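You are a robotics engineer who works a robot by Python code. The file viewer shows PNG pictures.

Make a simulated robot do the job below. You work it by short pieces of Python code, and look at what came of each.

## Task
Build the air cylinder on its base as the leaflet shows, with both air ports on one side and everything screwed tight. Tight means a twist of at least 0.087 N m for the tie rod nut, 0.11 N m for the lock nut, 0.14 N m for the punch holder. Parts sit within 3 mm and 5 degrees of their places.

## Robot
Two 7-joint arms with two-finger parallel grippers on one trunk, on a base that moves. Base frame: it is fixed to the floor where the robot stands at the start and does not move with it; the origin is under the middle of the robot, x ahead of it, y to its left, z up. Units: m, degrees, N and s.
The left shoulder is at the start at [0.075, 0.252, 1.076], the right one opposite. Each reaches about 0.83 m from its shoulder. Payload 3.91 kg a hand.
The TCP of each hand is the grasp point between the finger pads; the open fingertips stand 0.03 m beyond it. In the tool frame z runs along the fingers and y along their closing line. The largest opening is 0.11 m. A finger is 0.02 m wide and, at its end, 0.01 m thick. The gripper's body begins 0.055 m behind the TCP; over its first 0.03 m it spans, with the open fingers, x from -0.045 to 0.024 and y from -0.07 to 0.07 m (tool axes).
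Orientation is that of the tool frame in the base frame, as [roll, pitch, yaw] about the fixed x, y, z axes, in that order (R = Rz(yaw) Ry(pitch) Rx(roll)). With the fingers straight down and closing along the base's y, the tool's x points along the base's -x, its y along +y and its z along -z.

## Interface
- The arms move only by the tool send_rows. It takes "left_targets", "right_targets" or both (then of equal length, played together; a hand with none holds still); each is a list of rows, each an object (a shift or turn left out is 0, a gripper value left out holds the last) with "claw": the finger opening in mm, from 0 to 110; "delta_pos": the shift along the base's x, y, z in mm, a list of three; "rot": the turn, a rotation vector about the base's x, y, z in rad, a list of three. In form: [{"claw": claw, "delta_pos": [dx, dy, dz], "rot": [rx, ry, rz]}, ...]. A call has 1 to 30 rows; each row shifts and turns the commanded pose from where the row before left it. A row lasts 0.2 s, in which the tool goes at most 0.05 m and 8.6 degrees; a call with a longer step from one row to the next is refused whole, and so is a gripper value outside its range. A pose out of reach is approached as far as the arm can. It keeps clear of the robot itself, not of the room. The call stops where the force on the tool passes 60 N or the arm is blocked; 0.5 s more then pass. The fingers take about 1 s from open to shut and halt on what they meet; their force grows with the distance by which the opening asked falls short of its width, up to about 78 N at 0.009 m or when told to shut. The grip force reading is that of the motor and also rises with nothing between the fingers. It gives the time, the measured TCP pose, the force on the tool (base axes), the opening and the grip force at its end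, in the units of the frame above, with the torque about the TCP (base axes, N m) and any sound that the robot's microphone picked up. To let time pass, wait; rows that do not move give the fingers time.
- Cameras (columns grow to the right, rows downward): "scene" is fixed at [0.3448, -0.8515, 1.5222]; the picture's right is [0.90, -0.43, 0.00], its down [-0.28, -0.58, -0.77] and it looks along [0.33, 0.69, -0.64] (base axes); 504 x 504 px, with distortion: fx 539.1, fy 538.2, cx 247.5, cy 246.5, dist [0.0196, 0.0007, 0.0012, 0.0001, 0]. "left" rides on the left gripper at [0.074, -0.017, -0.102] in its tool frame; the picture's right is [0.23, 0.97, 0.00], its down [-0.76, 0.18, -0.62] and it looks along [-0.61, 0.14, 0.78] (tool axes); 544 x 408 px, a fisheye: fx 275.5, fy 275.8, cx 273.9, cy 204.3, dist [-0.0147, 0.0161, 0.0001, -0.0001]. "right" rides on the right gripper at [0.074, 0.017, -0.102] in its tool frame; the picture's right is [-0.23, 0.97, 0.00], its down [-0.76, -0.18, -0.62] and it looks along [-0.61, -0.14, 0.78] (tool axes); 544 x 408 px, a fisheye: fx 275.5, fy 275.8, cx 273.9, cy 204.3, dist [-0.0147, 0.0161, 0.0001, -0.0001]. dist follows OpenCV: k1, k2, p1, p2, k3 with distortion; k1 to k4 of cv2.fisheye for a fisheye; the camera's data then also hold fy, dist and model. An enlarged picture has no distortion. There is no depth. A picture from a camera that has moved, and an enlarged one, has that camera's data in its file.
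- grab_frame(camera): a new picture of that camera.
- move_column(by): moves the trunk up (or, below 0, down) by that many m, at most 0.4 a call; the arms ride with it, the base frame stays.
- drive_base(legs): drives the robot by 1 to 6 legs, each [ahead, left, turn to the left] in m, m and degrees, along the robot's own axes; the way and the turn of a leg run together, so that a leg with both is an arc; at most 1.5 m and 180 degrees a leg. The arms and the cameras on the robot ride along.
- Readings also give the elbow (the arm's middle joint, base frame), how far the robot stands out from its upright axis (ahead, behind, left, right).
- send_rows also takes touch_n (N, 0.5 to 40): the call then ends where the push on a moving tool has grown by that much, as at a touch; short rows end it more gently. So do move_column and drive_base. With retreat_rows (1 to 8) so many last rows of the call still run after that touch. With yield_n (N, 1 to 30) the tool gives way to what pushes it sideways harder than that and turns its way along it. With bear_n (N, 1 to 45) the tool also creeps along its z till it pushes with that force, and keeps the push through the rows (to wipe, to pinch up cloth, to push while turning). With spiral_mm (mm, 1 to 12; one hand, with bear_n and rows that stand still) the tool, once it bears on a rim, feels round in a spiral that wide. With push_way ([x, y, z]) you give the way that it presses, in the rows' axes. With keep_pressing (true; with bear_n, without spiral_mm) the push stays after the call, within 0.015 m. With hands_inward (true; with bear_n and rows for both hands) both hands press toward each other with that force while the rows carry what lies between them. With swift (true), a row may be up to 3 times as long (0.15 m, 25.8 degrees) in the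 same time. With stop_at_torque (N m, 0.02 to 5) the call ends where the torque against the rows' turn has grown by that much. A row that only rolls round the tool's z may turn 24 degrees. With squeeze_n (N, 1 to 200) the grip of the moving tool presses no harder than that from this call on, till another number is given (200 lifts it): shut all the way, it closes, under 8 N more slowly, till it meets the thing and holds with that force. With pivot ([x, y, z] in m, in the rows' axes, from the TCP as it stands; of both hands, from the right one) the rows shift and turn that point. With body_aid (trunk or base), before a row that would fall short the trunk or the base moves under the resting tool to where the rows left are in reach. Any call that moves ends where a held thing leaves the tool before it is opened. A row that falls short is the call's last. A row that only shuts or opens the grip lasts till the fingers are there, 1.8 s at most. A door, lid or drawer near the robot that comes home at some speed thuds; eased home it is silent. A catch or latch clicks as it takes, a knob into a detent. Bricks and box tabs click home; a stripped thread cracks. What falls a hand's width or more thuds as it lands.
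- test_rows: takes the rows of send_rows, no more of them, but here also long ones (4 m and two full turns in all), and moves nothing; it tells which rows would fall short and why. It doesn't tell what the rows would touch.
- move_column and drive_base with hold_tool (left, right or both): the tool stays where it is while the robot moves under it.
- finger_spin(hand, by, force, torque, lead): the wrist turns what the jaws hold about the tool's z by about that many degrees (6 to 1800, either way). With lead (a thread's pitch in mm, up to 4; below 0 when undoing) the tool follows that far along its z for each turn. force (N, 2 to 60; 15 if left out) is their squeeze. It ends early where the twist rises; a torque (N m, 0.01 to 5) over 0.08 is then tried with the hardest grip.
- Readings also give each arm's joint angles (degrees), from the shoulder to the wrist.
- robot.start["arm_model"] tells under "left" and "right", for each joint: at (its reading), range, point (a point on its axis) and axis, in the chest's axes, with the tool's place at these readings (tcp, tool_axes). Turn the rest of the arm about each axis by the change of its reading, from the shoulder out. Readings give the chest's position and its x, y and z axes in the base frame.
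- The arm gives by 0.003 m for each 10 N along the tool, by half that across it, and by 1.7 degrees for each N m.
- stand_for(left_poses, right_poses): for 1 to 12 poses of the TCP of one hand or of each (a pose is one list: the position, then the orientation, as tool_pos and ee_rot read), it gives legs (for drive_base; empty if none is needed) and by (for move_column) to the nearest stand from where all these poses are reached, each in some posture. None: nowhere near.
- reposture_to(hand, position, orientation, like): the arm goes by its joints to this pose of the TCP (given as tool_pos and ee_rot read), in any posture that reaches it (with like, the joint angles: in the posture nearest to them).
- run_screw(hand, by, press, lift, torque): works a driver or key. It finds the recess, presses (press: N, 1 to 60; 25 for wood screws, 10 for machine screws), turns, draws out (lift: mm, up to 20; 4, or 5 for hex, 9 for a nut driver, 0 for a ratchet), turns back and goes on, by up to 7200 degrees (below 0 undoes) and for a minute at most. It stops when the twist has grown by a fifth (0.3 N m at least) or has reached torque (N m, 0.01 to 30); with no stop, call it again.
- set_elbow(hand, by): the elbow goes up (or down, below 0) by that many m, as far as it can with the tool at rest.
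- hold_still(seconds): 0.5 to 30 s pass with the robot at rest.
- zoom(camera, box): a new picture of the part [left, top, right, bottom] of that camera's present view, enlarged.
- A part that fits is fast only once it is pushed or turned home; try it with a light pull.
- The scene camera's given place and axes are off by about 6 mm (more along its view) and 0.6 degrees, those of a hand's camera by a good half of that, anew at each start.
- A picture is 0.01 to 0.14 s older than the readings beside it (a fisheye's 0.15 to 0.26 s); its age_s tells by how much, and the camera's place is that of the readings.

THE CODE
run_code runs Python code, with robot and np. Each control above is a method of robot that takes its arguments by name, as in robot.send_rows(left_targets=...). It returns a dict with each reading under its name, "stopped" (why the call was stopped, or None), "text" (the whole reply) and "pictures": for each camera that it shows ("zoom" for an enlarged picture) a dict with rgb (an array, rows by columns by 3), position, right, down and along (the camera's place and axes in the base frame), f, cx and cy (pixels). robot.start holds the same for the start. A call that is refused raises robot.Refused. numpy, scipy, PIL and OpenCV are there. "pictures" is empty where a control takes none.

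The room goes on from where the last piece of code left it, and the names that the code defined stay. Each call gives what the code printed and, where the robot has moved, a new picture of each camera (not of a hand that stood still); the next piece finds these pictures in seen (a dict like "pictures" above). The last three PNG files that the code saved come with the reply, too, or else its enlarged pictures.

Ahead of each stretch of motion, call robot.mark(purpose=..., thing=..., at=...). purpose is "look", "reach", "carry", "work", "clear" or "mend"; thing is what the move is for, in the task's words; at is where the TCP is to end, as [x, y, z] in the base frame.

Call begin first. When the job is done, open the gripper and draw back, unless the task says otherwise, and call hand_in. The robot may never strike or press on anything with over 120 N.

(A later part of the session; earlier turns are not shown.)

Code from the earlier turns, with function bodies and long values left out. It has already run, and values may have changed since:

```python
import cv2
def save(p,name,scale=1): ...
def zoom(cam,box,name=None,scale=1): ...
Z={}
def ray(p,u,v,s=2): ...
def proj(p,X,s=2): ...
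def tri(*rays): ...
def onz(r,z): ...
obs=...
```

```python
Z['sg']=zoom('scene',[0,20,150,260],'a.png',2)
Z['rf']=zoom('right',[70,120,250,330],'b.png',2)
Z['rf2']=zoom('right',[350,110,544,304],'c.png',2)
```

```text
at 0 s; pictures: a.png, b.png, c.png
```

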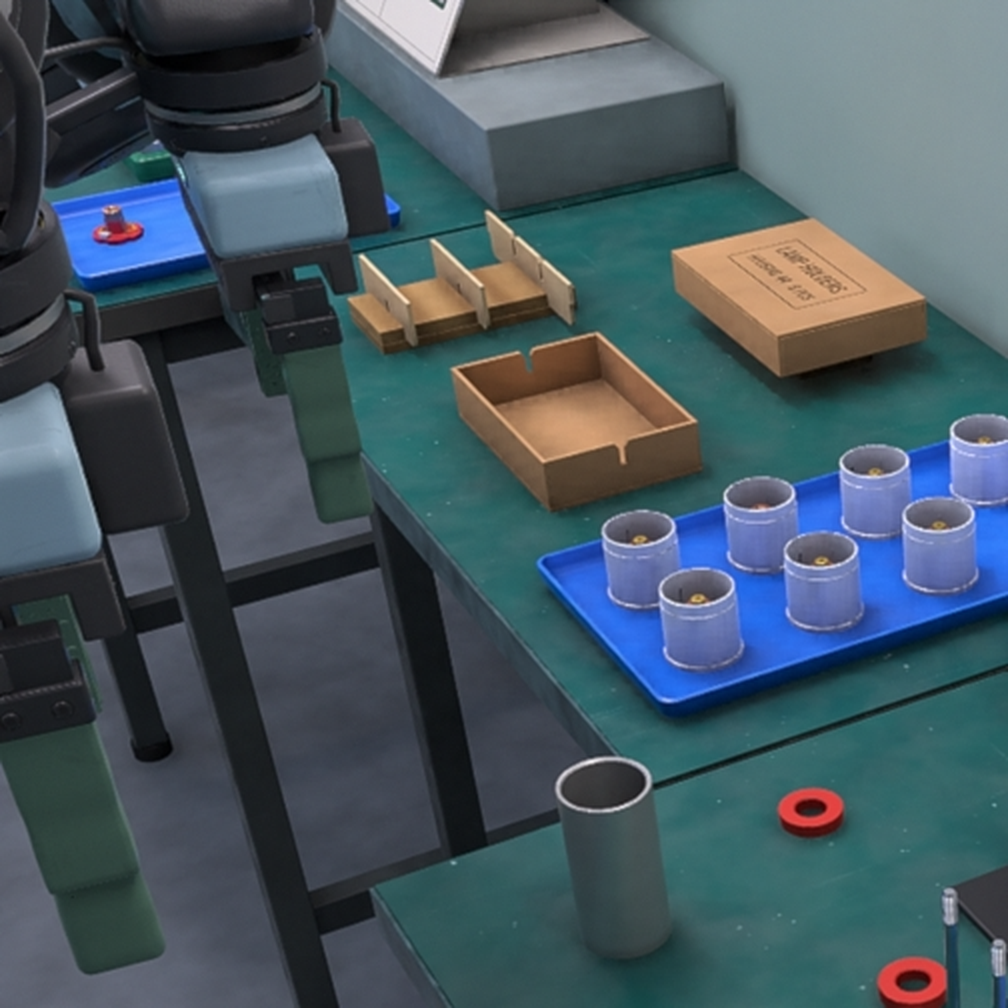

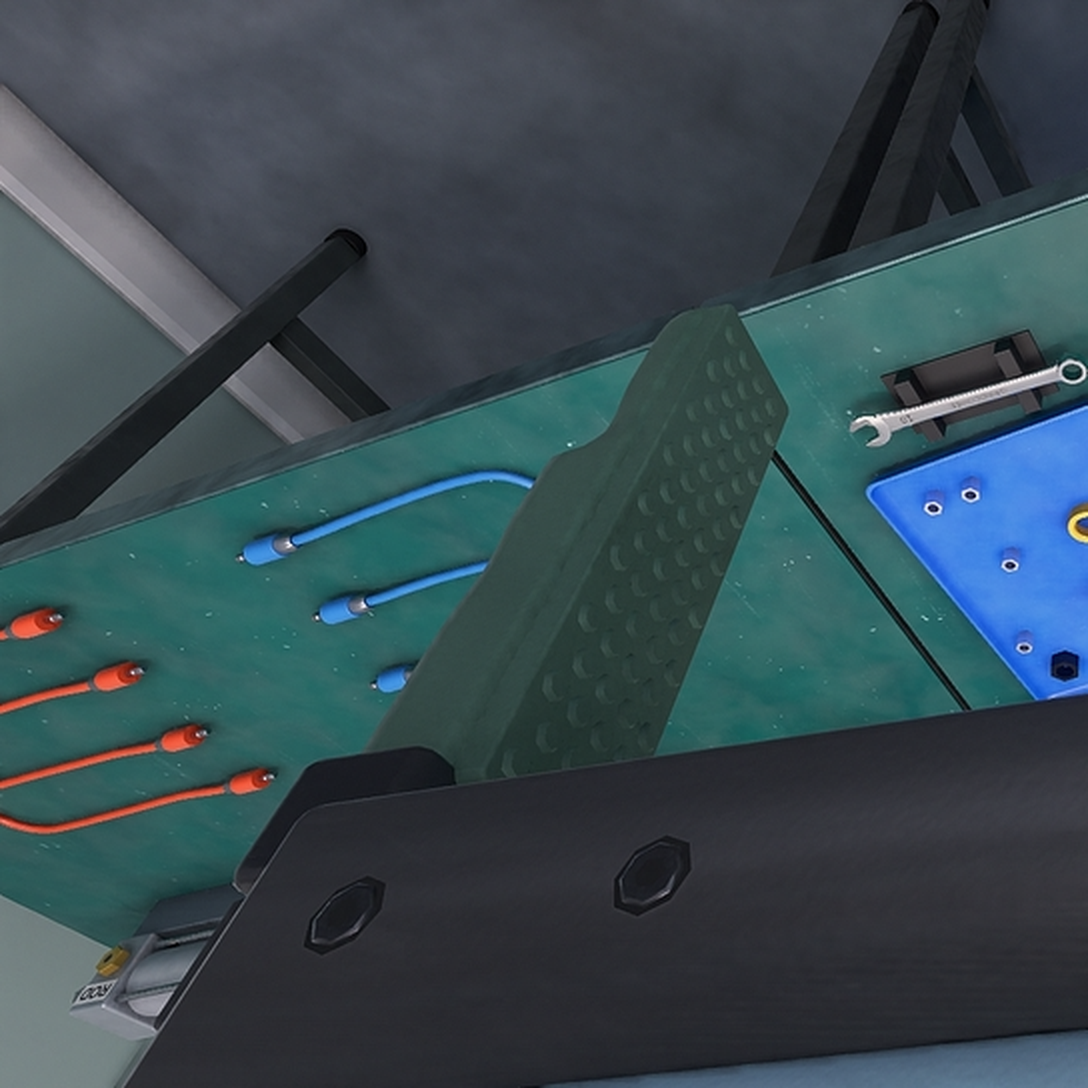

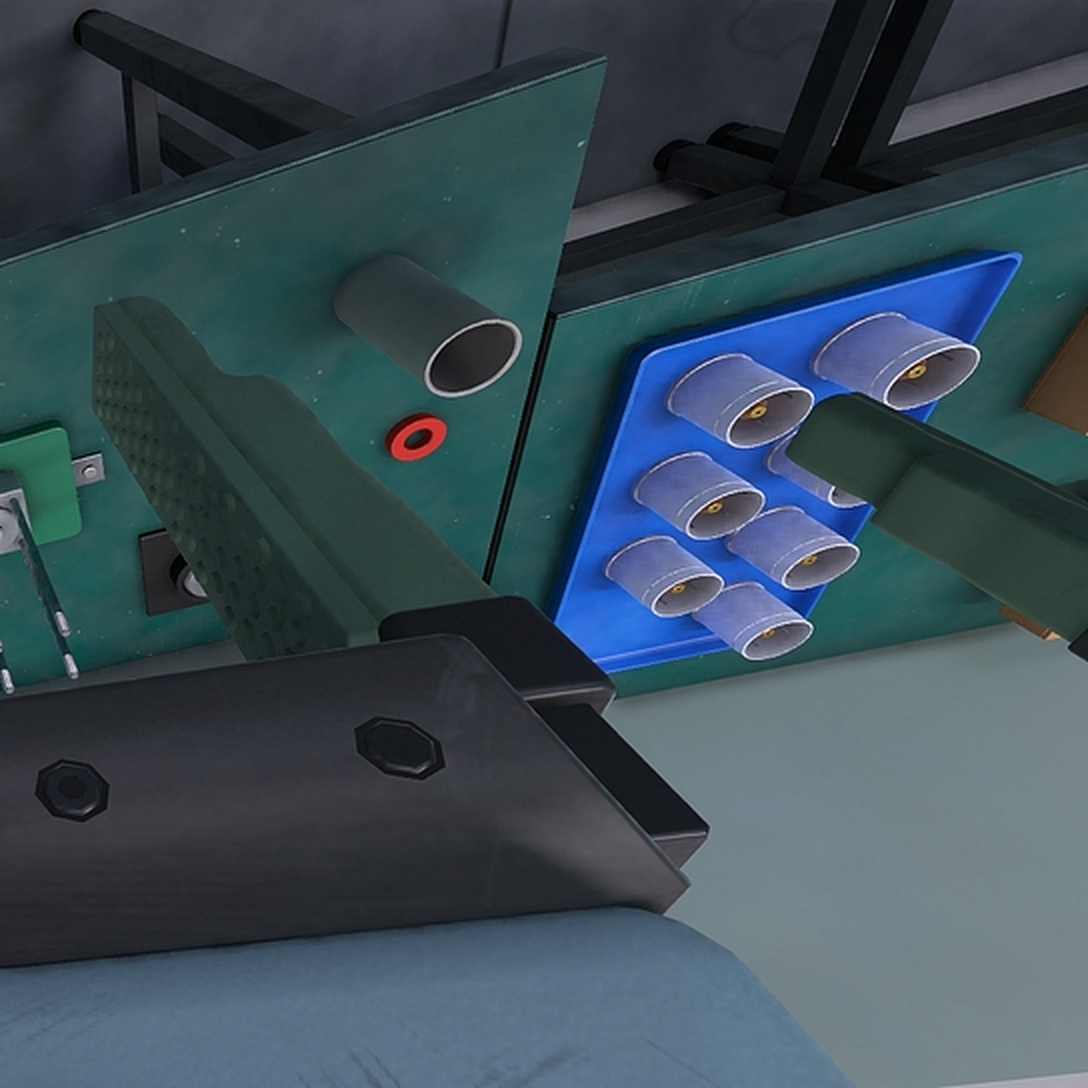

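```python
from scipy.spatial.transform import Rotation as Ro
from scipy.optimize import least_squares
from scipy import ndimage as ndi
S=robot.start
def Rof(rpy): return Ro.from_euler('xyz',rpy,degrees=True).as_matrix()
for h,ks in (('right',['rf','rf2']),('left',['l1'])):
    R=Rof(S[h+'_ee_rot']);t=np.array(S[h+'_tool_pos'])
    for k in ks:
        for y in(-.055,.055):
            print(k,y,[proj(Z[k],t+R@np.array([x,y,.03])).round(0) for x in(.01,-.01)])
    p=Z[ks[0]]
    print(R.T@(p['position']-t),R.T@p['right'],R.T@p['down'],R.T@p['along'])
print(repr(S['right_tool_pos']),repr(S['right_ee_rot']),[float(x) for x in Z['rf']['position']],[float(x) for x in Z['rf']['right']])
Z['sa']=zoom('scene',[190,235,274,319],'a.png',2)
Z['sb']=zoom('scene',[198,168,282,252],'b.png',2)
Z['sc']=zoom('scene',[114,180,198,264],'c.png',2)
```

```text
rf -0.055 [array([746., 289.]), array([804., 398.])]
rf 0.055 [array([1546.,  120.]), array([1545.,  255.])]
rf2 -0.055 [array([-530.,  426.]), array([-485.,  510.])]
rf2 0.055 [array([ 87., 296.]), array([ 86., 400.])]
[ 0.0748  0.0161 -0.1001] [-0.2266  0.974   0.0012] [-0.7627 -0.1767 -0.6221] [-0.6058 -0.1419  0.7829]
l1 -0.055 [array([130., 212.]), array([134., 459.])]
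l1 0.055 [array([1583.,  520.]), array([1478.,  720.])]
[ 0.074  -0.0151 -0.1007] [ 0.2267  0.9739 -0.0011] [-0.7616  0.1766 -0.6235] [-0.607   0.1422  0.7818]
[0.3195, -0.2909, 1.1841] [-180.0, 0.2, -180.0] [0.2444, -0.2748, 1.2839] [0.2266, 0.974, -0.0004]
at 0 s; pictures: a.png, b.png, c.png
```

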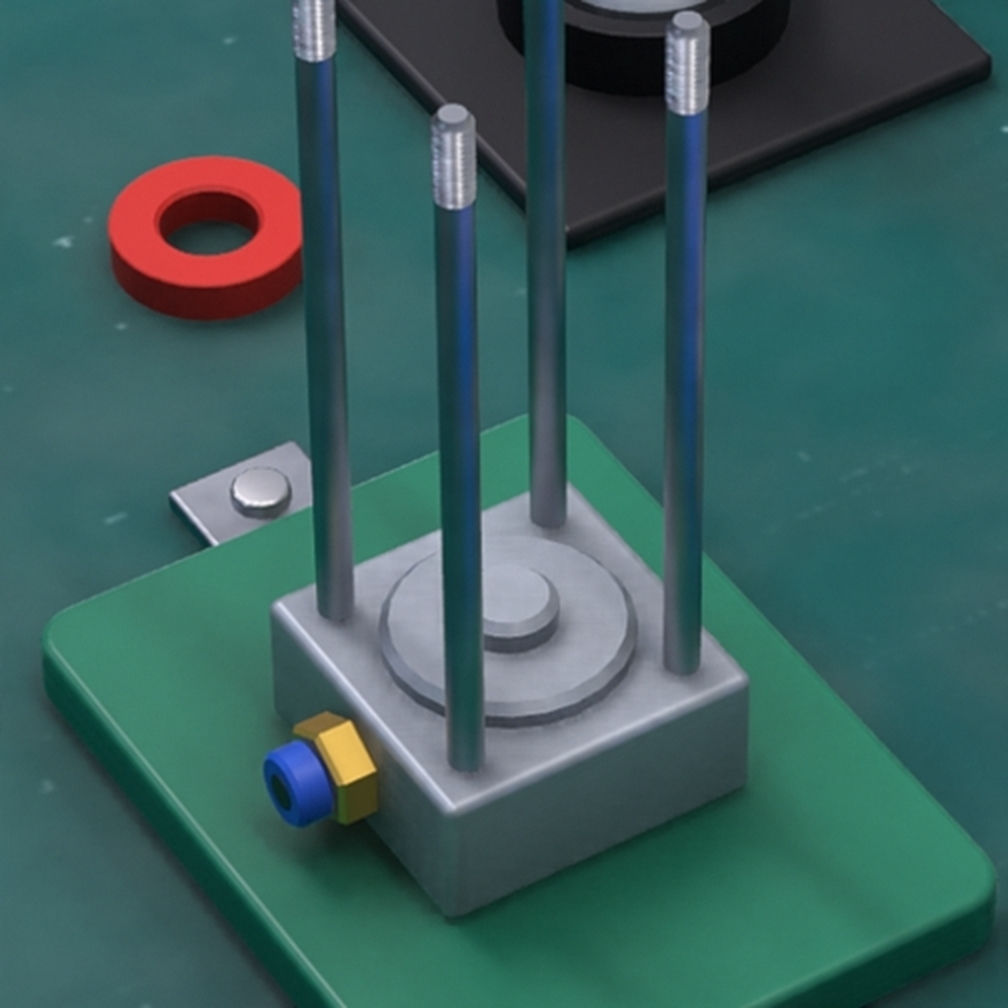

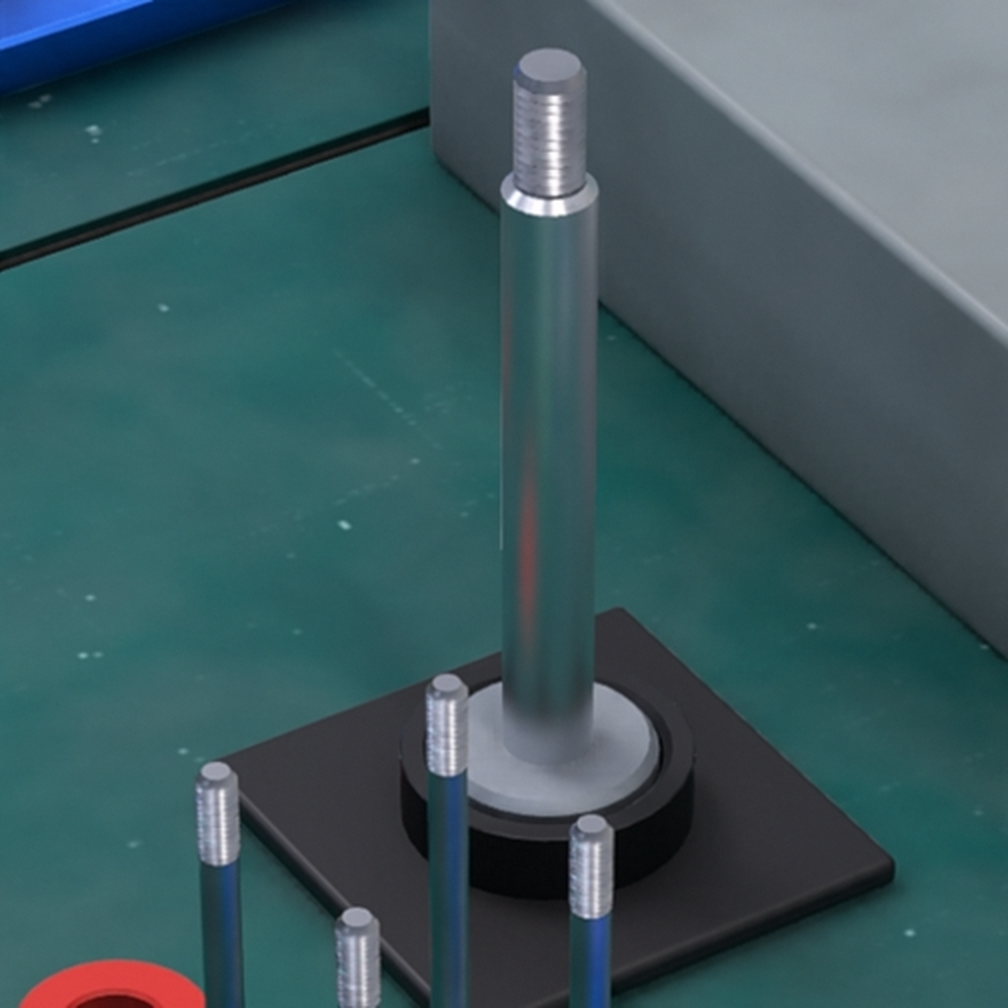

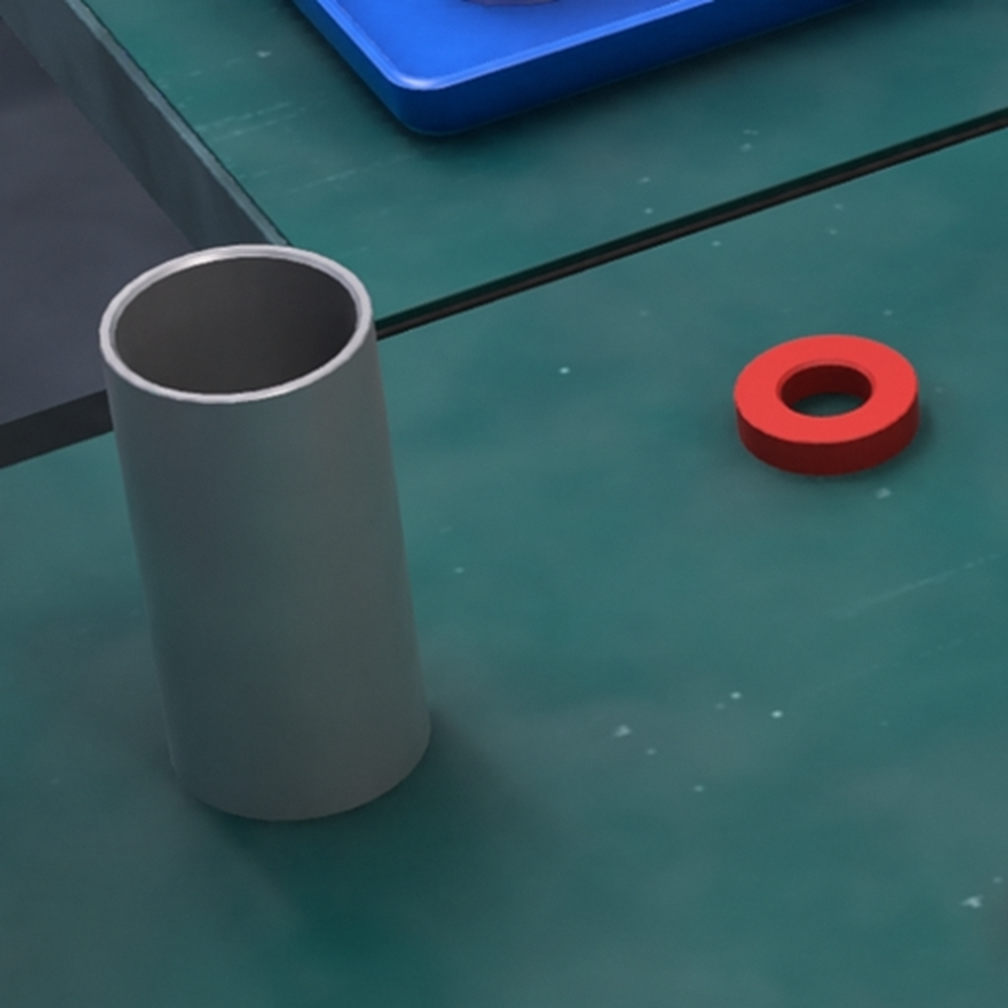

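```python
import time
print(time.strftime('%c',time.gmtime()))
def specks(p,sig=1.2,thr=9):
    im=p['rgb'].astype(np.float32); g=im.mean(2)
    d=ndi.gaussian_filter(g,sig)-ndi.gaussian_filter(g,sig*3)
    med=cv2.medianBlur(p['rgb'],int(2*round(sig*5)+1)).astype(np.float32)
    ok=(med[...,1]-med[...,0]>8)&(med[...,1]-med[...,2]>-12)&(med[...,1]-med[...,2]<20)&(med[...,1]>60)&(med[...,1]<135)&(med[...,2]-med[...,0]>6)
    gm=ndi.gaussian_gradient_magnitude(med.mean(2),1.5)
    ok&=gm<1.6
    ok=ndi.minimum_filter(ok.astype(np.uint8),size=int(2*round(sig*5)+1),mode='constant')>0
    mx=(d==ndi.maximum_filter(d,size=int(2*round(sig*2)+1)))&(d>thr)&ok
    out=[]
    for v,u in zip(*np.nonzero(mx)):
        du=(d[v,u+1]-d[v,u-1])/(2*(2*d[v,u]-d[v,u+1]-d[v,u-1])); dv=(d[v+1,u]-d[v-1,u])/(2*(2*d[v,u]-d[v+1,u]-d[v-1,u]))
        out.append((u+du,v+dv,d[v,u]))
    return np.array(out).reshape(-1,3)
def nrm(p,u,v,s=1):
    u=(np.asarray(u)+0.5)/s-0.5; v=(np.asarray(v)+0.5)/s-0.5
    d=np.stack([(u-p['cx'])/p['f'],(v-p['cy'])/p['f'],np.ones_like(u)],-1); return d/np.linalg.norm(d,axis=-1,keepdims=True)
def camR(p):
    M=np.stack([p['right'],p['down'],p['along']],1); U,_,Vt=np.linalg.svd(M); return U@Vt
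t0=time.time()
T={'scene':[],'left':[],'right':[]}
for y in range(170,440,80):
    for x in range(85,440,80):
        if (y==170 and x>260) or (y>=330 and x<100) or (y==410 and x<160) or (y==250 and x>400): continue
        T['scene'].append(zoom('scene',[x,y,x+84,y+84]))
for b in ([180,160,270,250],[250,130,340,220],[270,190,360,280],[340,170,430,260],[320,100,410,190],[400,90,490,180],[410,150,500,240]):
    T['right'].append(zoom('right',b))
for b in ([150,60,240,150],[235,60,325,150],[140,145,230,235],[225,150,315,240],[60,65,150,155],[20,110,110,200]):
    T['left'].append(zoom('left',b))
print(time.time()-t0)
SP={}
import matplotlib
```

```text
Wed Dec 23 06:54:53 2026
20.920010805130005
Traceback (most recent call last):
  File "code8", line 35, in <module>
    import matplotlib
ModuleNotFoundError: No module named 'matplotlib'
at 0 s; pictures: 048_zoom.png, 049_zoom.png, 050_zoom.png
```

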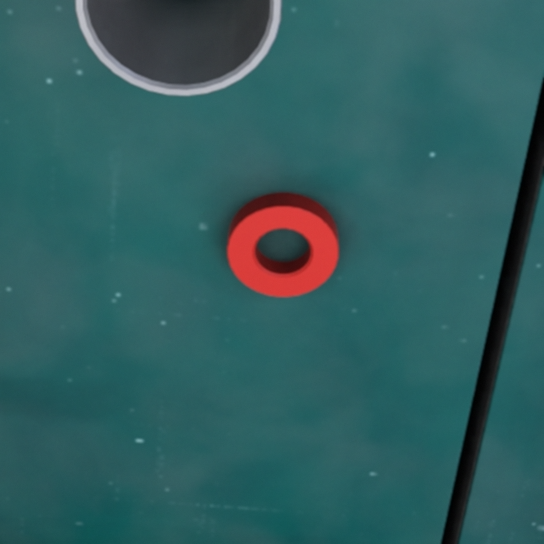

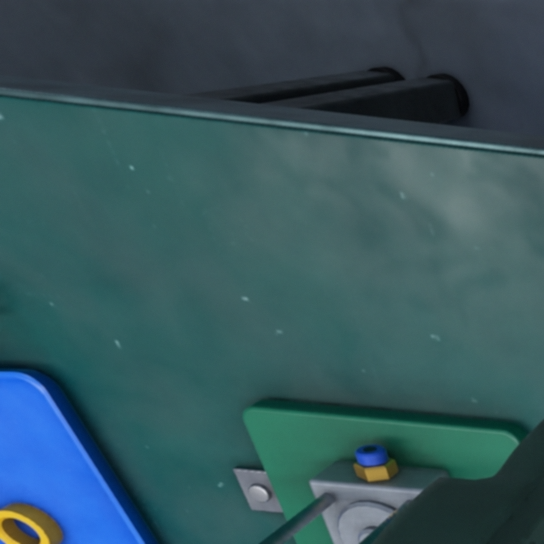

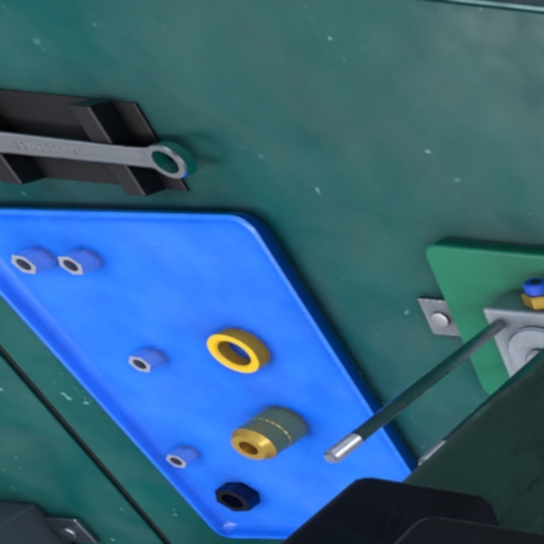

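```python
from scipy.spatial import cKDTree
def all_specks(tiles,thr=6):
    D=[];W=[]
    for p in tiles:
        s=specks(p,thr=thr)
        if len(s): D.append(nrm(p,s[:,0],s[:,1]));W.append(s[:,2])
    D=np.vstack(D);W=np.concatenate(W)
    keep=np.ones(len(D),bool)
    for i,j in cKDTree(D).query_pairs(0.0006):
        if keep[i] and keep[j]: D[i]=(D[i]+D[j])/2; keep[j]=False
    return D[keep],W[keep]
for c in T: SP[c]=all_specks(T[c],thr=4); print(c,len(SP[c][0]))
cams=['scene','right','left']
P0={c:(camR(T[c][0]),np.array(T[c][0]['position'])) for c in cams}
def camof(k): return {'s':'scene','r':'right','l':'left'}[k[0]]
obs['barrel'].append(('rf2',474,357)); obs['red2'].append(('rf2',417,440))
Z['l5']=T['left'][5]
obs['n1'].append(('l5',141,531));obs['n2'].append(('l5',49,528));obs['n3'].append(('l5',280,728));obs['n4'].append(('l5',352,921));obs['punch'].append(('l5',496,894));obs['boltR'].append(('l5',879,642))
names=list(obs)
MO=[(i,camof(a),nrm(Z[a],u,v,2)) for i,k in enumerate(names) for a,u,v in obs[k]]
X0=np.array([tri(*[ray(Z[a],u,w) for a,u,w in obs[k]])[0] for k in names])
def poses(x): return {c:(Ro.from_rotvec(x[6*i:6*i+3]).as_matrix()@P0[c][0],P0[c][1]+x[6*i+3:6*i+6]) for i,c in enumerate(cams)}
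def onplane(P,D,z):
    d=D@P[0].T; return P[1]+d*((z-P[1][2])/d[...,2:3])
matches=[]
def res(x):
    P=poses(x);zt=x[18];X=x[19:].reshape(-1,3);r=[]
    for i,c in enumerate(cams):
        s=1 if c=='scene' else .55
        r+=list(x[6*i:6*i+3]/np.radians(.5*s))+list(x[6*i+3:6*i+6]/(.005*s))
    for i,c,d in MO:
        e=P[c][0].T@(X[i]-P[c][1]); r+=list(np.cross(e,d)/.0003)
    for a,b,ia,ib in matches:
        r+=list(((onplane(P[a],SP[a][0][ia],zt)-onplane(P[b],SP[b][0][ib],zt))[:,:2]/.0002).ravel())
    if not matches:
        r+=[(zt-.8)/.01]
        for a,b in (('red1','red2'),('boltL','boltR'),('n1','n4')): r.append((X[names.index(a),2]-X[names.index(b),2])/.0002)
        r.append((X[names.index('red1'),2]-.008-zt)/.0003); r.append((X[names.index('caph1'),2]-.027-zt)/.002)
    return np.array(r)
x=np.r_[np.zeros(18),.8,X0.ravel()]
x=least_squares(res,x,loss='soft_l1').x
for tol in (.005,.002,.0008):
    P=poses(x);matches=[]
    for a,b in (('scene','right'),('scene','left'),('left','right')):
        A=onplane(P[a],SP[a][0],x[18]);B=onplane(P[b],SP[b][0],x[18])
        d,j=cKDTree(B).query(A); d2,j2=cKDTree(A).query(B)
        m=(d<tol)&(j2[j]==np.arange(len(A)))&(A[:,1]<.12)&(A[:,1]>-.56)
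        matches.append((a,b,np.nonzero(m)[0],j[m])); print(a,b,m.sum(),np.median(d[m])*1000)
    x=least_squares(res,x,loss='cauchy').x
print(np.degrees(x[:18].reshape(3,6)[:,:3]),x[:18].reshape(3,6)[:,3:],x[18])
for k,X in zip(names,x[19:].reshape(-1,3)): print(k,X,round((X[2]-x[18])*1000,1))
xBA=x.copy();PB=poses(x);ZT=x[18]
LM=dict(zip(names,x[19:].reshape(-1,3)))
```

```text
scene 206
left 137
right 138
scene right 69 0.6922106934346484
scene left 67 0.9128470487264861
left right 35 0.406404705715322
scene right 68 0.138355155051079
scene left 66 0.07017764257878288
left right 32 0.10351853297643988
scene right 68 0.1386520254484869
scene left 64 0.06882264044905242
left right 32 0.10406775213631284
[[ 0.0506 -0.4767  0.055 ]
 [ 0.2818 -0.2234  0.3139]
 [-0.1202  0.3017 -0.1377]] [[ 0.0005  0.0081 -0.0013]
 [-0.0017 -0.0001 -0.0001]
 [ 0.0013 -0.0006  0.0004]] 0.8035792529744296
rodA(-x,+y) [ 0.6055 -0.1842  0.9632] 159.7
rodB(-x,-y) [ 0.6104 -0.2216  0.9632] 159.6
rodC(+x,-y) [ 0.6478 -0.2169  0.9633] 159.7
rodD(+x,+y) [ 0.6428 -0.1795  0.9635] 159.9
spig [ 0.6268 -0.2004  0.8466] 43.0
boltR [ 0.6367 -0.2764  0.8101] 6.5
boltL [ 0.6169 -0.1239  0.8099] 6.3
blk1 [ 0.6045 -0.2287  0.8379] 34.3
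blk2 [ 0.5979 -0.1773  0.8378] 34.2
caph1 [ 0.7276 -0.2441  0.8314] 27.8
caph2 [ 0.7555 -0.2189  0.8319] 28.3
caph3 [ 0.7816 -0.2468  0.8313] 27.7
caph4 [ 0.7531 -0.2723  0.8313] 27.7
capboss [ 0.7544 -0.2457  0.8394] 35.8
gland [ 0.6839 -0.3984  0.8163] 12.8
punch [ 0.7392 -0.3952  0.8374] 33.8
lock [ 0.8135 -0.4485  0.8169] 13.3
n1 [ 0.6405 -0.4595  0.8187] 15.1
n2 [ 0.646  -0.4847  0.8183] 14.7
n3 [ 0.7033 -0.4541  0.8184] 14.8
n4 [ 0.7817 -0.4681  0.8184] 14.8
wr [ 0.564  -0.3773  0.8224] 18.9
barrel [0.5206 0.0438 0.8932] 89.6
red1 [ 0.6337 -0.0604  0.811 ] 7.4
red2 [0.6379 0.0929 0.8109] 7.3
st1 [ 0.6897 -0.0857  0.8076] 4.0
st2 [ 0.7754 -0.0747  0.8078] 4.2
st3 [0.7649 0.013  0.8075] 4.0
at 0 s; pictures: none, as the robot has not moved
```

```python
def withpose(p,P):
    q=dict(p);q['right'],q['down'],q['along']=P[0].T;q['position']=P[1];return q
def edges(p,U,N,w,sig=0.8,pol=0,chan=None):
    im=p['rgb'].astype(np.float32)
    if chan is not None: im=(im@np.array(chan,np.float32))[...,None]
    im=ndi.gaussian_filter(im,(sig,sig,0))
    s=np.arange(-w-1,w+1.01,.25)
    pts=U[:,None,:]+s[None,:,None]*N[:,None,:]
    pr=np.stack([ndi.map_coordinates(im[...,c],[pts[...,1],pts[...,0]],order=3,mode='nearest') for c in range(im.shape[2])],-1)
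    g=np.gradient(pr,.25,axis=1)
    m=np.linalg.norm(g,axis=-1) if pol==0 else np.maximum(pol*g.mean(-1),0)
    k=m[:,2:-2].argmax(1)+2;i=np.arange(len(U))
    a,b,c=m[i,k-1],m[i,k],m[i,k+1]
    off=s[k]+.25*np.clip((c-a)/(2*(2*b-a-c)+1e-9),-1,1)
    H,Wd=im.shape[:2]
    ok=(b>=a)&(b>=c)&(U[:,0]>w+2)&(U[:,1]>w+2)&(U[:,0]<Wd-w-3)&(U[:,1]<H-w-3)
    return U+off[:,None]*N,b*ok
def circ(c,r,a0=0,a1=360,n=None,R=np.eye(3)):
    n=n or max(8,int(abs(a1-a0)/4)); t=np.radians(np.linspace(a0,a1,n,endpoint=(abs(a1-a0)<360)))
    return np.asarray(c)+r*np.stack([np.cos(t),np.sin(t),0*t],1)@R.T, np.stack([-np.sin(t),np.cos(t),0*t],1)@R.T
def seg(a,b,n=20):
    a=np.asarray(a,float);b=np.asarray(b,float);t=np.linspace(0,1,n)[:,None]
    return a+t*(b-a),np.tile((b-a)/np.linalg.norm(b-a),(n,1))
def efit(model,x0,ws=(6,3,1.5),gmin=2.5,prior=None,verbose=True):
    # model(x)-> list of (pic,(pts,tans),opts); pol>0: brighter outward (for ccw curves seen from above)
    x=np.array(x0,float)
    for w in ws:
        E=[]
        for p,(X,Tn),o in model(x):
            U=proj(p,X,1);D=proj(p,X+1e-5*Tn,1)-U;D/=np.linalg.norm(D,axis=1,keepdims=True);N=np.stack([-D[:,1],D[:,0]],1)
            e,g=edges(p,U,N,w,**o);E.append((e,N,g>gmin))
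        def f(x):
            r=[(((proj(p,X,1)-e)*N).sum(1))[ok] for (p,(X,Tn),o),(e,N,ok) in zip(model(x),E)]
            if prior: r.append(np.atleast_1d(prior(x)))
            return np.concatenate(r)
        s=least_squares(f,x,loss='cauchy',f_scale=max(.3,w/5),x_scale='jac');x=s.x
    r=f(x)
    if verbose: print('   n',len(r),'of',sum(len(e[0]) for e in E),'med px',round(float(np.median(abs(r))),2))
    efit.E=E
    return x
def draw(items,name,crop=True,size=540,cols=2,pad=25):
    pics=[]
    for p,_,_ in items:
        if not any(p['rgb'] is q['rgb'] for q in pics): pics.append(p)
    outs=[]
    for q in pics:
        U=np.vstack([np.atleast_2d(proj(p,c[0],1)) for p,c,_ in items if p['rgb'] is q['rgb']])
        H,W=q['rgb'].shape[:2]
        V=np.clip(U,0,[W,H])
        if crop: c=(V.min(0)+V.max(0))/2;h=(V.max(0)-V.min(0)).max()/2+pad
        else: c=np.array([W/2,H/2]);h=W/2
        k=size/(2*h);M=np.array([[k,0,-k*(c[0]-h)],[0,k,-k*(c[1]-h)]])
        im=cv2.warpAffine(q['rgb'],M,(size,size),flags=cv2.INTER_CUBIC)
        for u in U@M[:,:2].T+M[:,2]:
            if abs(u).max()<1e4: cv2.circle(im,(int(u[0]*16),int(u[1]*16)),12,(255,255,0),-1,cv2.LINE_AA,4)
        outs.append(im)
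    if name: mont(outs,name,cols)
    return outs
def mont(outs,name,cols=2):
    outs=list(outs);cols=min(cols,len(outs))
    while len(outs)%cols: outs.append(outs[0]*0)
    save(np.vstack([np.hstack(outs[i:i+cols]) for i in range(0,len(outs),cols)]),name)
Z['rb']=zoom('right',[310,168,400,258]); Z['lb']=T['left'][2]; Z['lc']=zoom('left',[215,115,305,205])
V={k:withpose(p,PB[camof(k)]) for k,p in Z.items()}
outs=[]
m=lambda x:[(V['sa'],circ(x[:3],x[3],10,300),{}),(V['lb'],circ(x[:3],x[3]),{})]
x=efit(m,[*LM['red1'],.0175]);print('red1',x,x[2]-ZT);outs+=draw(m(x),None,size=360);red1=x
m=lambda x:[(V['sc'],circ(x[:3],x[3]),{}),(V['lc'],circ(x[:3],x[3]),{})]
x=efit(m,[*LM['red2'],.0175]);print('red2',x,x[2]-ZT);red2=x
m=lambda x:[(V['sc'],circ([*red2[:2],x[0]],x[1],20,130),{}),(V['lc'],circ([*red2[:2],x[0]],x[1],-50,60),{})]
x=efit(m,[red2[2]-.001,.0083],ws=(3,1.5));print('red2 hole',x,x[0]-ZT);outs+=draw(m(x),None,size=360)
m=lambda x:[(V['sc'],circ(x[:3],x[3]),{'pol':-1}),(V['lc'],circ(x[:3],x[3]),{'pol':-1})]
x=efit(m,[*LM['barrel'],.0225]);print('barrel',x,x[2]-ZT);outs+=draw(m(x),None,size=360);barrel=x
rods=[]
for k in names[:4]:
    m=lambda x:[(V['sb'],circ(x[:3],x[3]),{}),(V['rb'],circ(x[:3],x[3]),{})]
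    x=efit(m,[*LM[k],.002],ws=(1.5,1));print(k,x,x[2]-ZT);rods.append(x[:3])
outs+=draw(m(x),None,size=360)
rods=np.array(rods);print(np.linalg.norm(rods-np.roll(rods,1,0),axis=1)*1000,rods.mean(0))
mont(outs,'a.png',4)
```

```text
n 162 of 162 med px 0.09
red1 [ 0.6338 -0.0606  0.8113  0.017 ] 0.007709395229100191
   n 180 of 180 med px 0.14
red2 [0.638  0.093  0.8113 0.017 ] 0.007769656673961567
   n 54 of 54 med px 0.07
red2 hole [0.8105 0.0086] 0.00688858072163856
   n 180 of 180 med px 0.15
barrel [0.5217 0.0439 0.8932 0.0224] 0.08959393379419633
   n 180 of 180 med px 0.1
rodA(-x,+y) [ 0.6054 -0.1841  0.9635  0.002 ] 0.1599027869209817
   n 180 of 180 med px 0.14
rodB(-x,-y) [ 0.6102 -0.2216  0.9635  0.002 ] 0.15990734048748145
   n 179 of 180 med px 0.19
rodC(+x,-y) [ 0.6478 -0.2168  0.9634  0.002 ] 0.15985538484470818
   n 177 of 180 med px 0.15
rodD(+x,+y) [ 0.6429 -0.1792  0.9635  0.002 ] 0.15987129481127704
[37.8903 37.845  37.8793 37.8451] [ 0.6266 -0.2004  0.9635]
at 0 s; pictures: a.png
```

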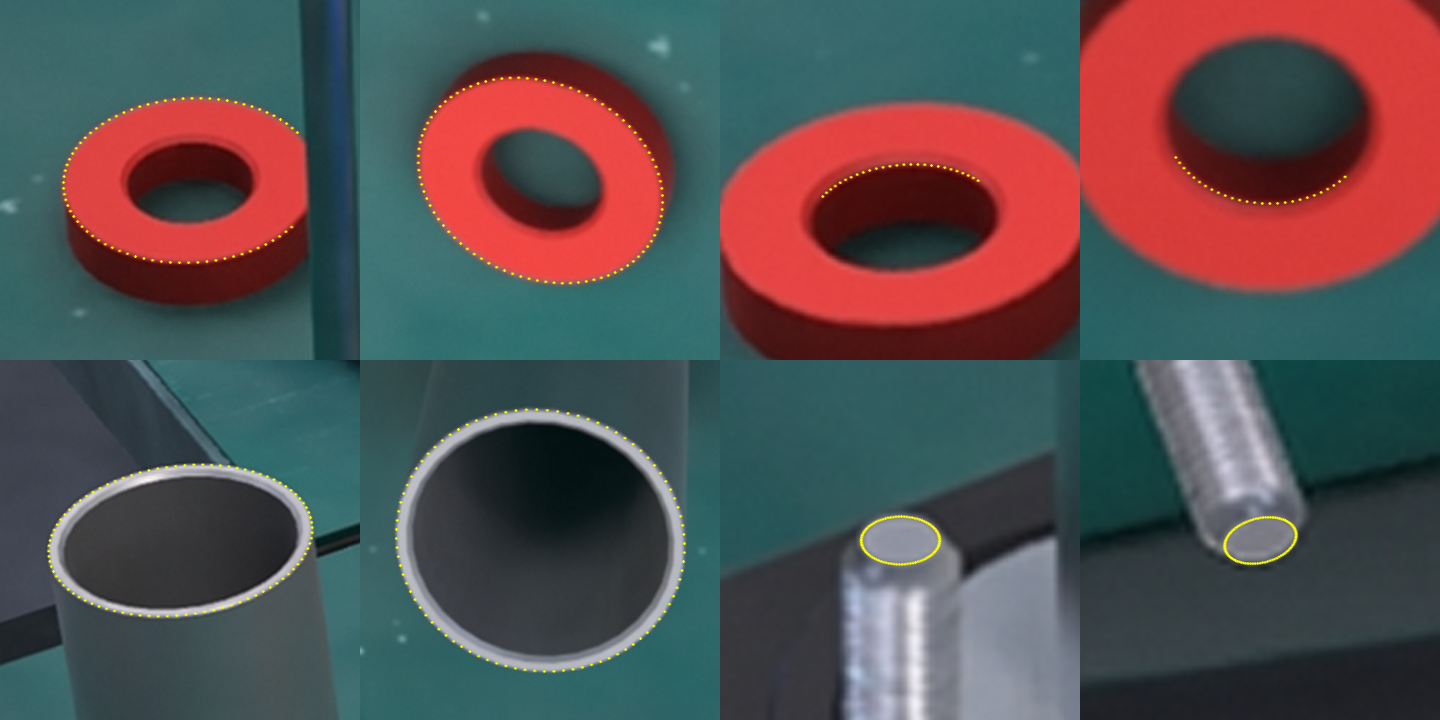

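```python
C0=rods.mean(0); 
d=(rods[3]-rods[0])+(rods[2]-rods[1]); YAW0=np.degrees(np.arctan2(d[1],d[0]));print('yaw',YAW0)
def axisz(p,u,v,xy,s=2):
    o,d=ray(p,u,v,s);t=((np.array(xy[:2])-o[:2])@d[:2])/(d[:2]@d[:2]);X=o+t*d;return X[2],np.linalg.norm(X[:2]-xy[:2])
Z['sd']=zoom('scene',[262,248,346,332]);Z['se']=zoom('scene',[290,325,374,409]);Z['sf']=zoom('scene',[335,325,419,409]);Z['sh']=zoom('scene',[280,355,364,439])
Z['rc']=zoom('right',[285,190,375,280]);Z['rt']=zoom('right',[205,190,295,280])
V={k:withpose(p,PB[camof(k)]) for k,p in Z.items()}
outs=[]
m=lambda x:[(V['sa'],circ(x[:3],x[3],-110,90),{}),(V['rb'],circ(x[:3],x[3]),{})]
x=efit(m,[*LM['spig'],.0065],ws=(2,1),gmin=1.5);print('boss top',x,x[2]-ZT);outs+=draw(m(x),None,size=360)
m=lambda x:[(V['sa'],circ([*C0[:2],x[0]],x[1],-130,30),{}),(V['rb'],circ([*C0[:2],x[0]],x[1]),{})]
x=efit(m,[LM['spig'][2]-.0015,.008],ws=(2,1),gmin=1.5);print('boss rim',x,x[0]-ZT);outs+=draw(m(x),None,size=360)
m=lambda x:[(V['sa'],circ([*C0[:2],x[0]],x[1]),{}),(V['rb'],circ([*C0[:2],x[0]],x[1]),{})]
x=efit(m,[ZT+.038,.018],ws=(2,1),gmin=1.5);print('spigot top',x,x[0]-ZT);outs+=draw(m(x),None,size=360)
X,e=tri(ray(V['sb'],548,745),ray(V['l1'],337,886));print(X,e)
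m=lambda x:[(V['sb'],circ(x[:3],x[3],-160,30),{'pol':-1}),(V['lb'],circ(x[:3],x[3],50,300),{'pol':-1})]
x=efit(m,[*X,.0195]);print('piston',x,x[2]-ZT);outs+=draw(m(x),None,size=360);piston=x
z,e=axisz(V['sb'],549,66,piston);print('rod top',z-ZT,e)
m=lambda x:[(V['sb'],circ([*piston[:2],x[0]],x[1]),{})]
x=efit(m,[z,.005],ws=(2,1));print('rodtop',x,x[0]-ZT);outs+=draw(m(x),None,size=360)
m=lambda x:[(V['sb'],circ([*piston[:2],x[0]],x[1],160,330),{})]
x=efit(m,[axisz(V['sb'],549,189,piston)[0],.008],ws=(2,1));print('shoulder',x,x[0]-ZT);outs+=draw(m(x),None,size=360)
m=lambda x:[(V['sd'],circ(x[:3],x[3]),{}),(V['rc'],circ(x[:3],x[3]),{})]
x=efit(m,[*LM['capboss'],.013],ws=(3,1.5));print('capboss',x,x[2]-ZT);outs+=draw(m(x),None,size=360);capboss=x
caph=[]
for k in ('caph1','caph2','caph3','caph4'):
    x=efit(m,[*LM[k],.0035],ws=(3,1.5));print(k,x,x[2]-ZT);caph.append(x)
caph=np.array(caph)
m=lambda x:[(V['se'],circ(x[:3],x[3]),{}),(V['rt'],circ(x[:3],x[3]),{})]
x=efit(m,[*LM['gland'],.013],ws=(3,1.5));print('gland',x,x[2]-ZT);outs+=draw(m(x),None,size=360);gland=x
x=efit(m,[*LM['punch'],.008],ws=(3,1.5));print('punch',x,x[2]-ZT);outs+=draw(m(x),None,size=360);punch=x
mont(outs,'a.png',4)
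mont([Z[k]['rgb'] for k in('sd','se','sf','sh')],'b.png',2);save(Z['rt'],'c.png',2)
```

```text
yaw 7.380096847485766
   n 140 of 140 med px 0.13
boss top [ 0.6265 -0.2004  0.8484  0.0063] 0.04486687839531012
   n 105 of 130 med px 0.47
boss rim [0.8443 0.0084] 0.040675862155070686
   n 159 of 180 med px 0.17
spigot top [0.8435 0.018 ] 0.039876302082949344
[ 0.7261 -0.0365  0.8234] [np.float64(0.0002179000149572753), np.float64(0.00021790001495716648)]
   n 109 of 109 med px 0.09
piston [ 0.7261 -0.0366  0.8235  0.0196] 0.019910276760808587
rod top 0.1592241290353169 2.582633099729326e-05
   n 90 of 90 med px 0.1
rodtop [0.9631 0.005 ] 0.15951089230417137
   n 42 of 42 med px 0.06
shoulder [0.9393 0.008 ] 0.13575099768406285
   n 150 of 180 med px 0.23
capboss [ 0.7544 -0.2456  0.8389  0.0127] 0.035336865450849464
   n 180 of 180 med px 0.18
caph1 [ 0.7277 -0.2441  0.8313  0.0038] 0.02769391138392696
   n 180 of 180 med px 0.18
caph2 [ 0.756  -0.2189  0.8313  0.0038] 0.027671512454037095
   n 180 of 180 med px 0.2
caph3 [ 0.7813 -0.2471  0.8312  0.0038] 0.02763005877207947
   n 180 of 180 med px 0.17
caph4 [ 0.753  -0.2723  0.8312  0.0038] 0.027607570652076308
   n 180 of 180 med px 0.07
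gland [ 0.6845 -0.3985  0.8162  0.013 ] 0.012638200095744234
   n 178 of 180 med px 0.07
punch [ 0.7397 -0.3952  0.8374  0.009 ] 0.03385673394170896
at 0 s; pictures: a.png, b.png, c.png
```

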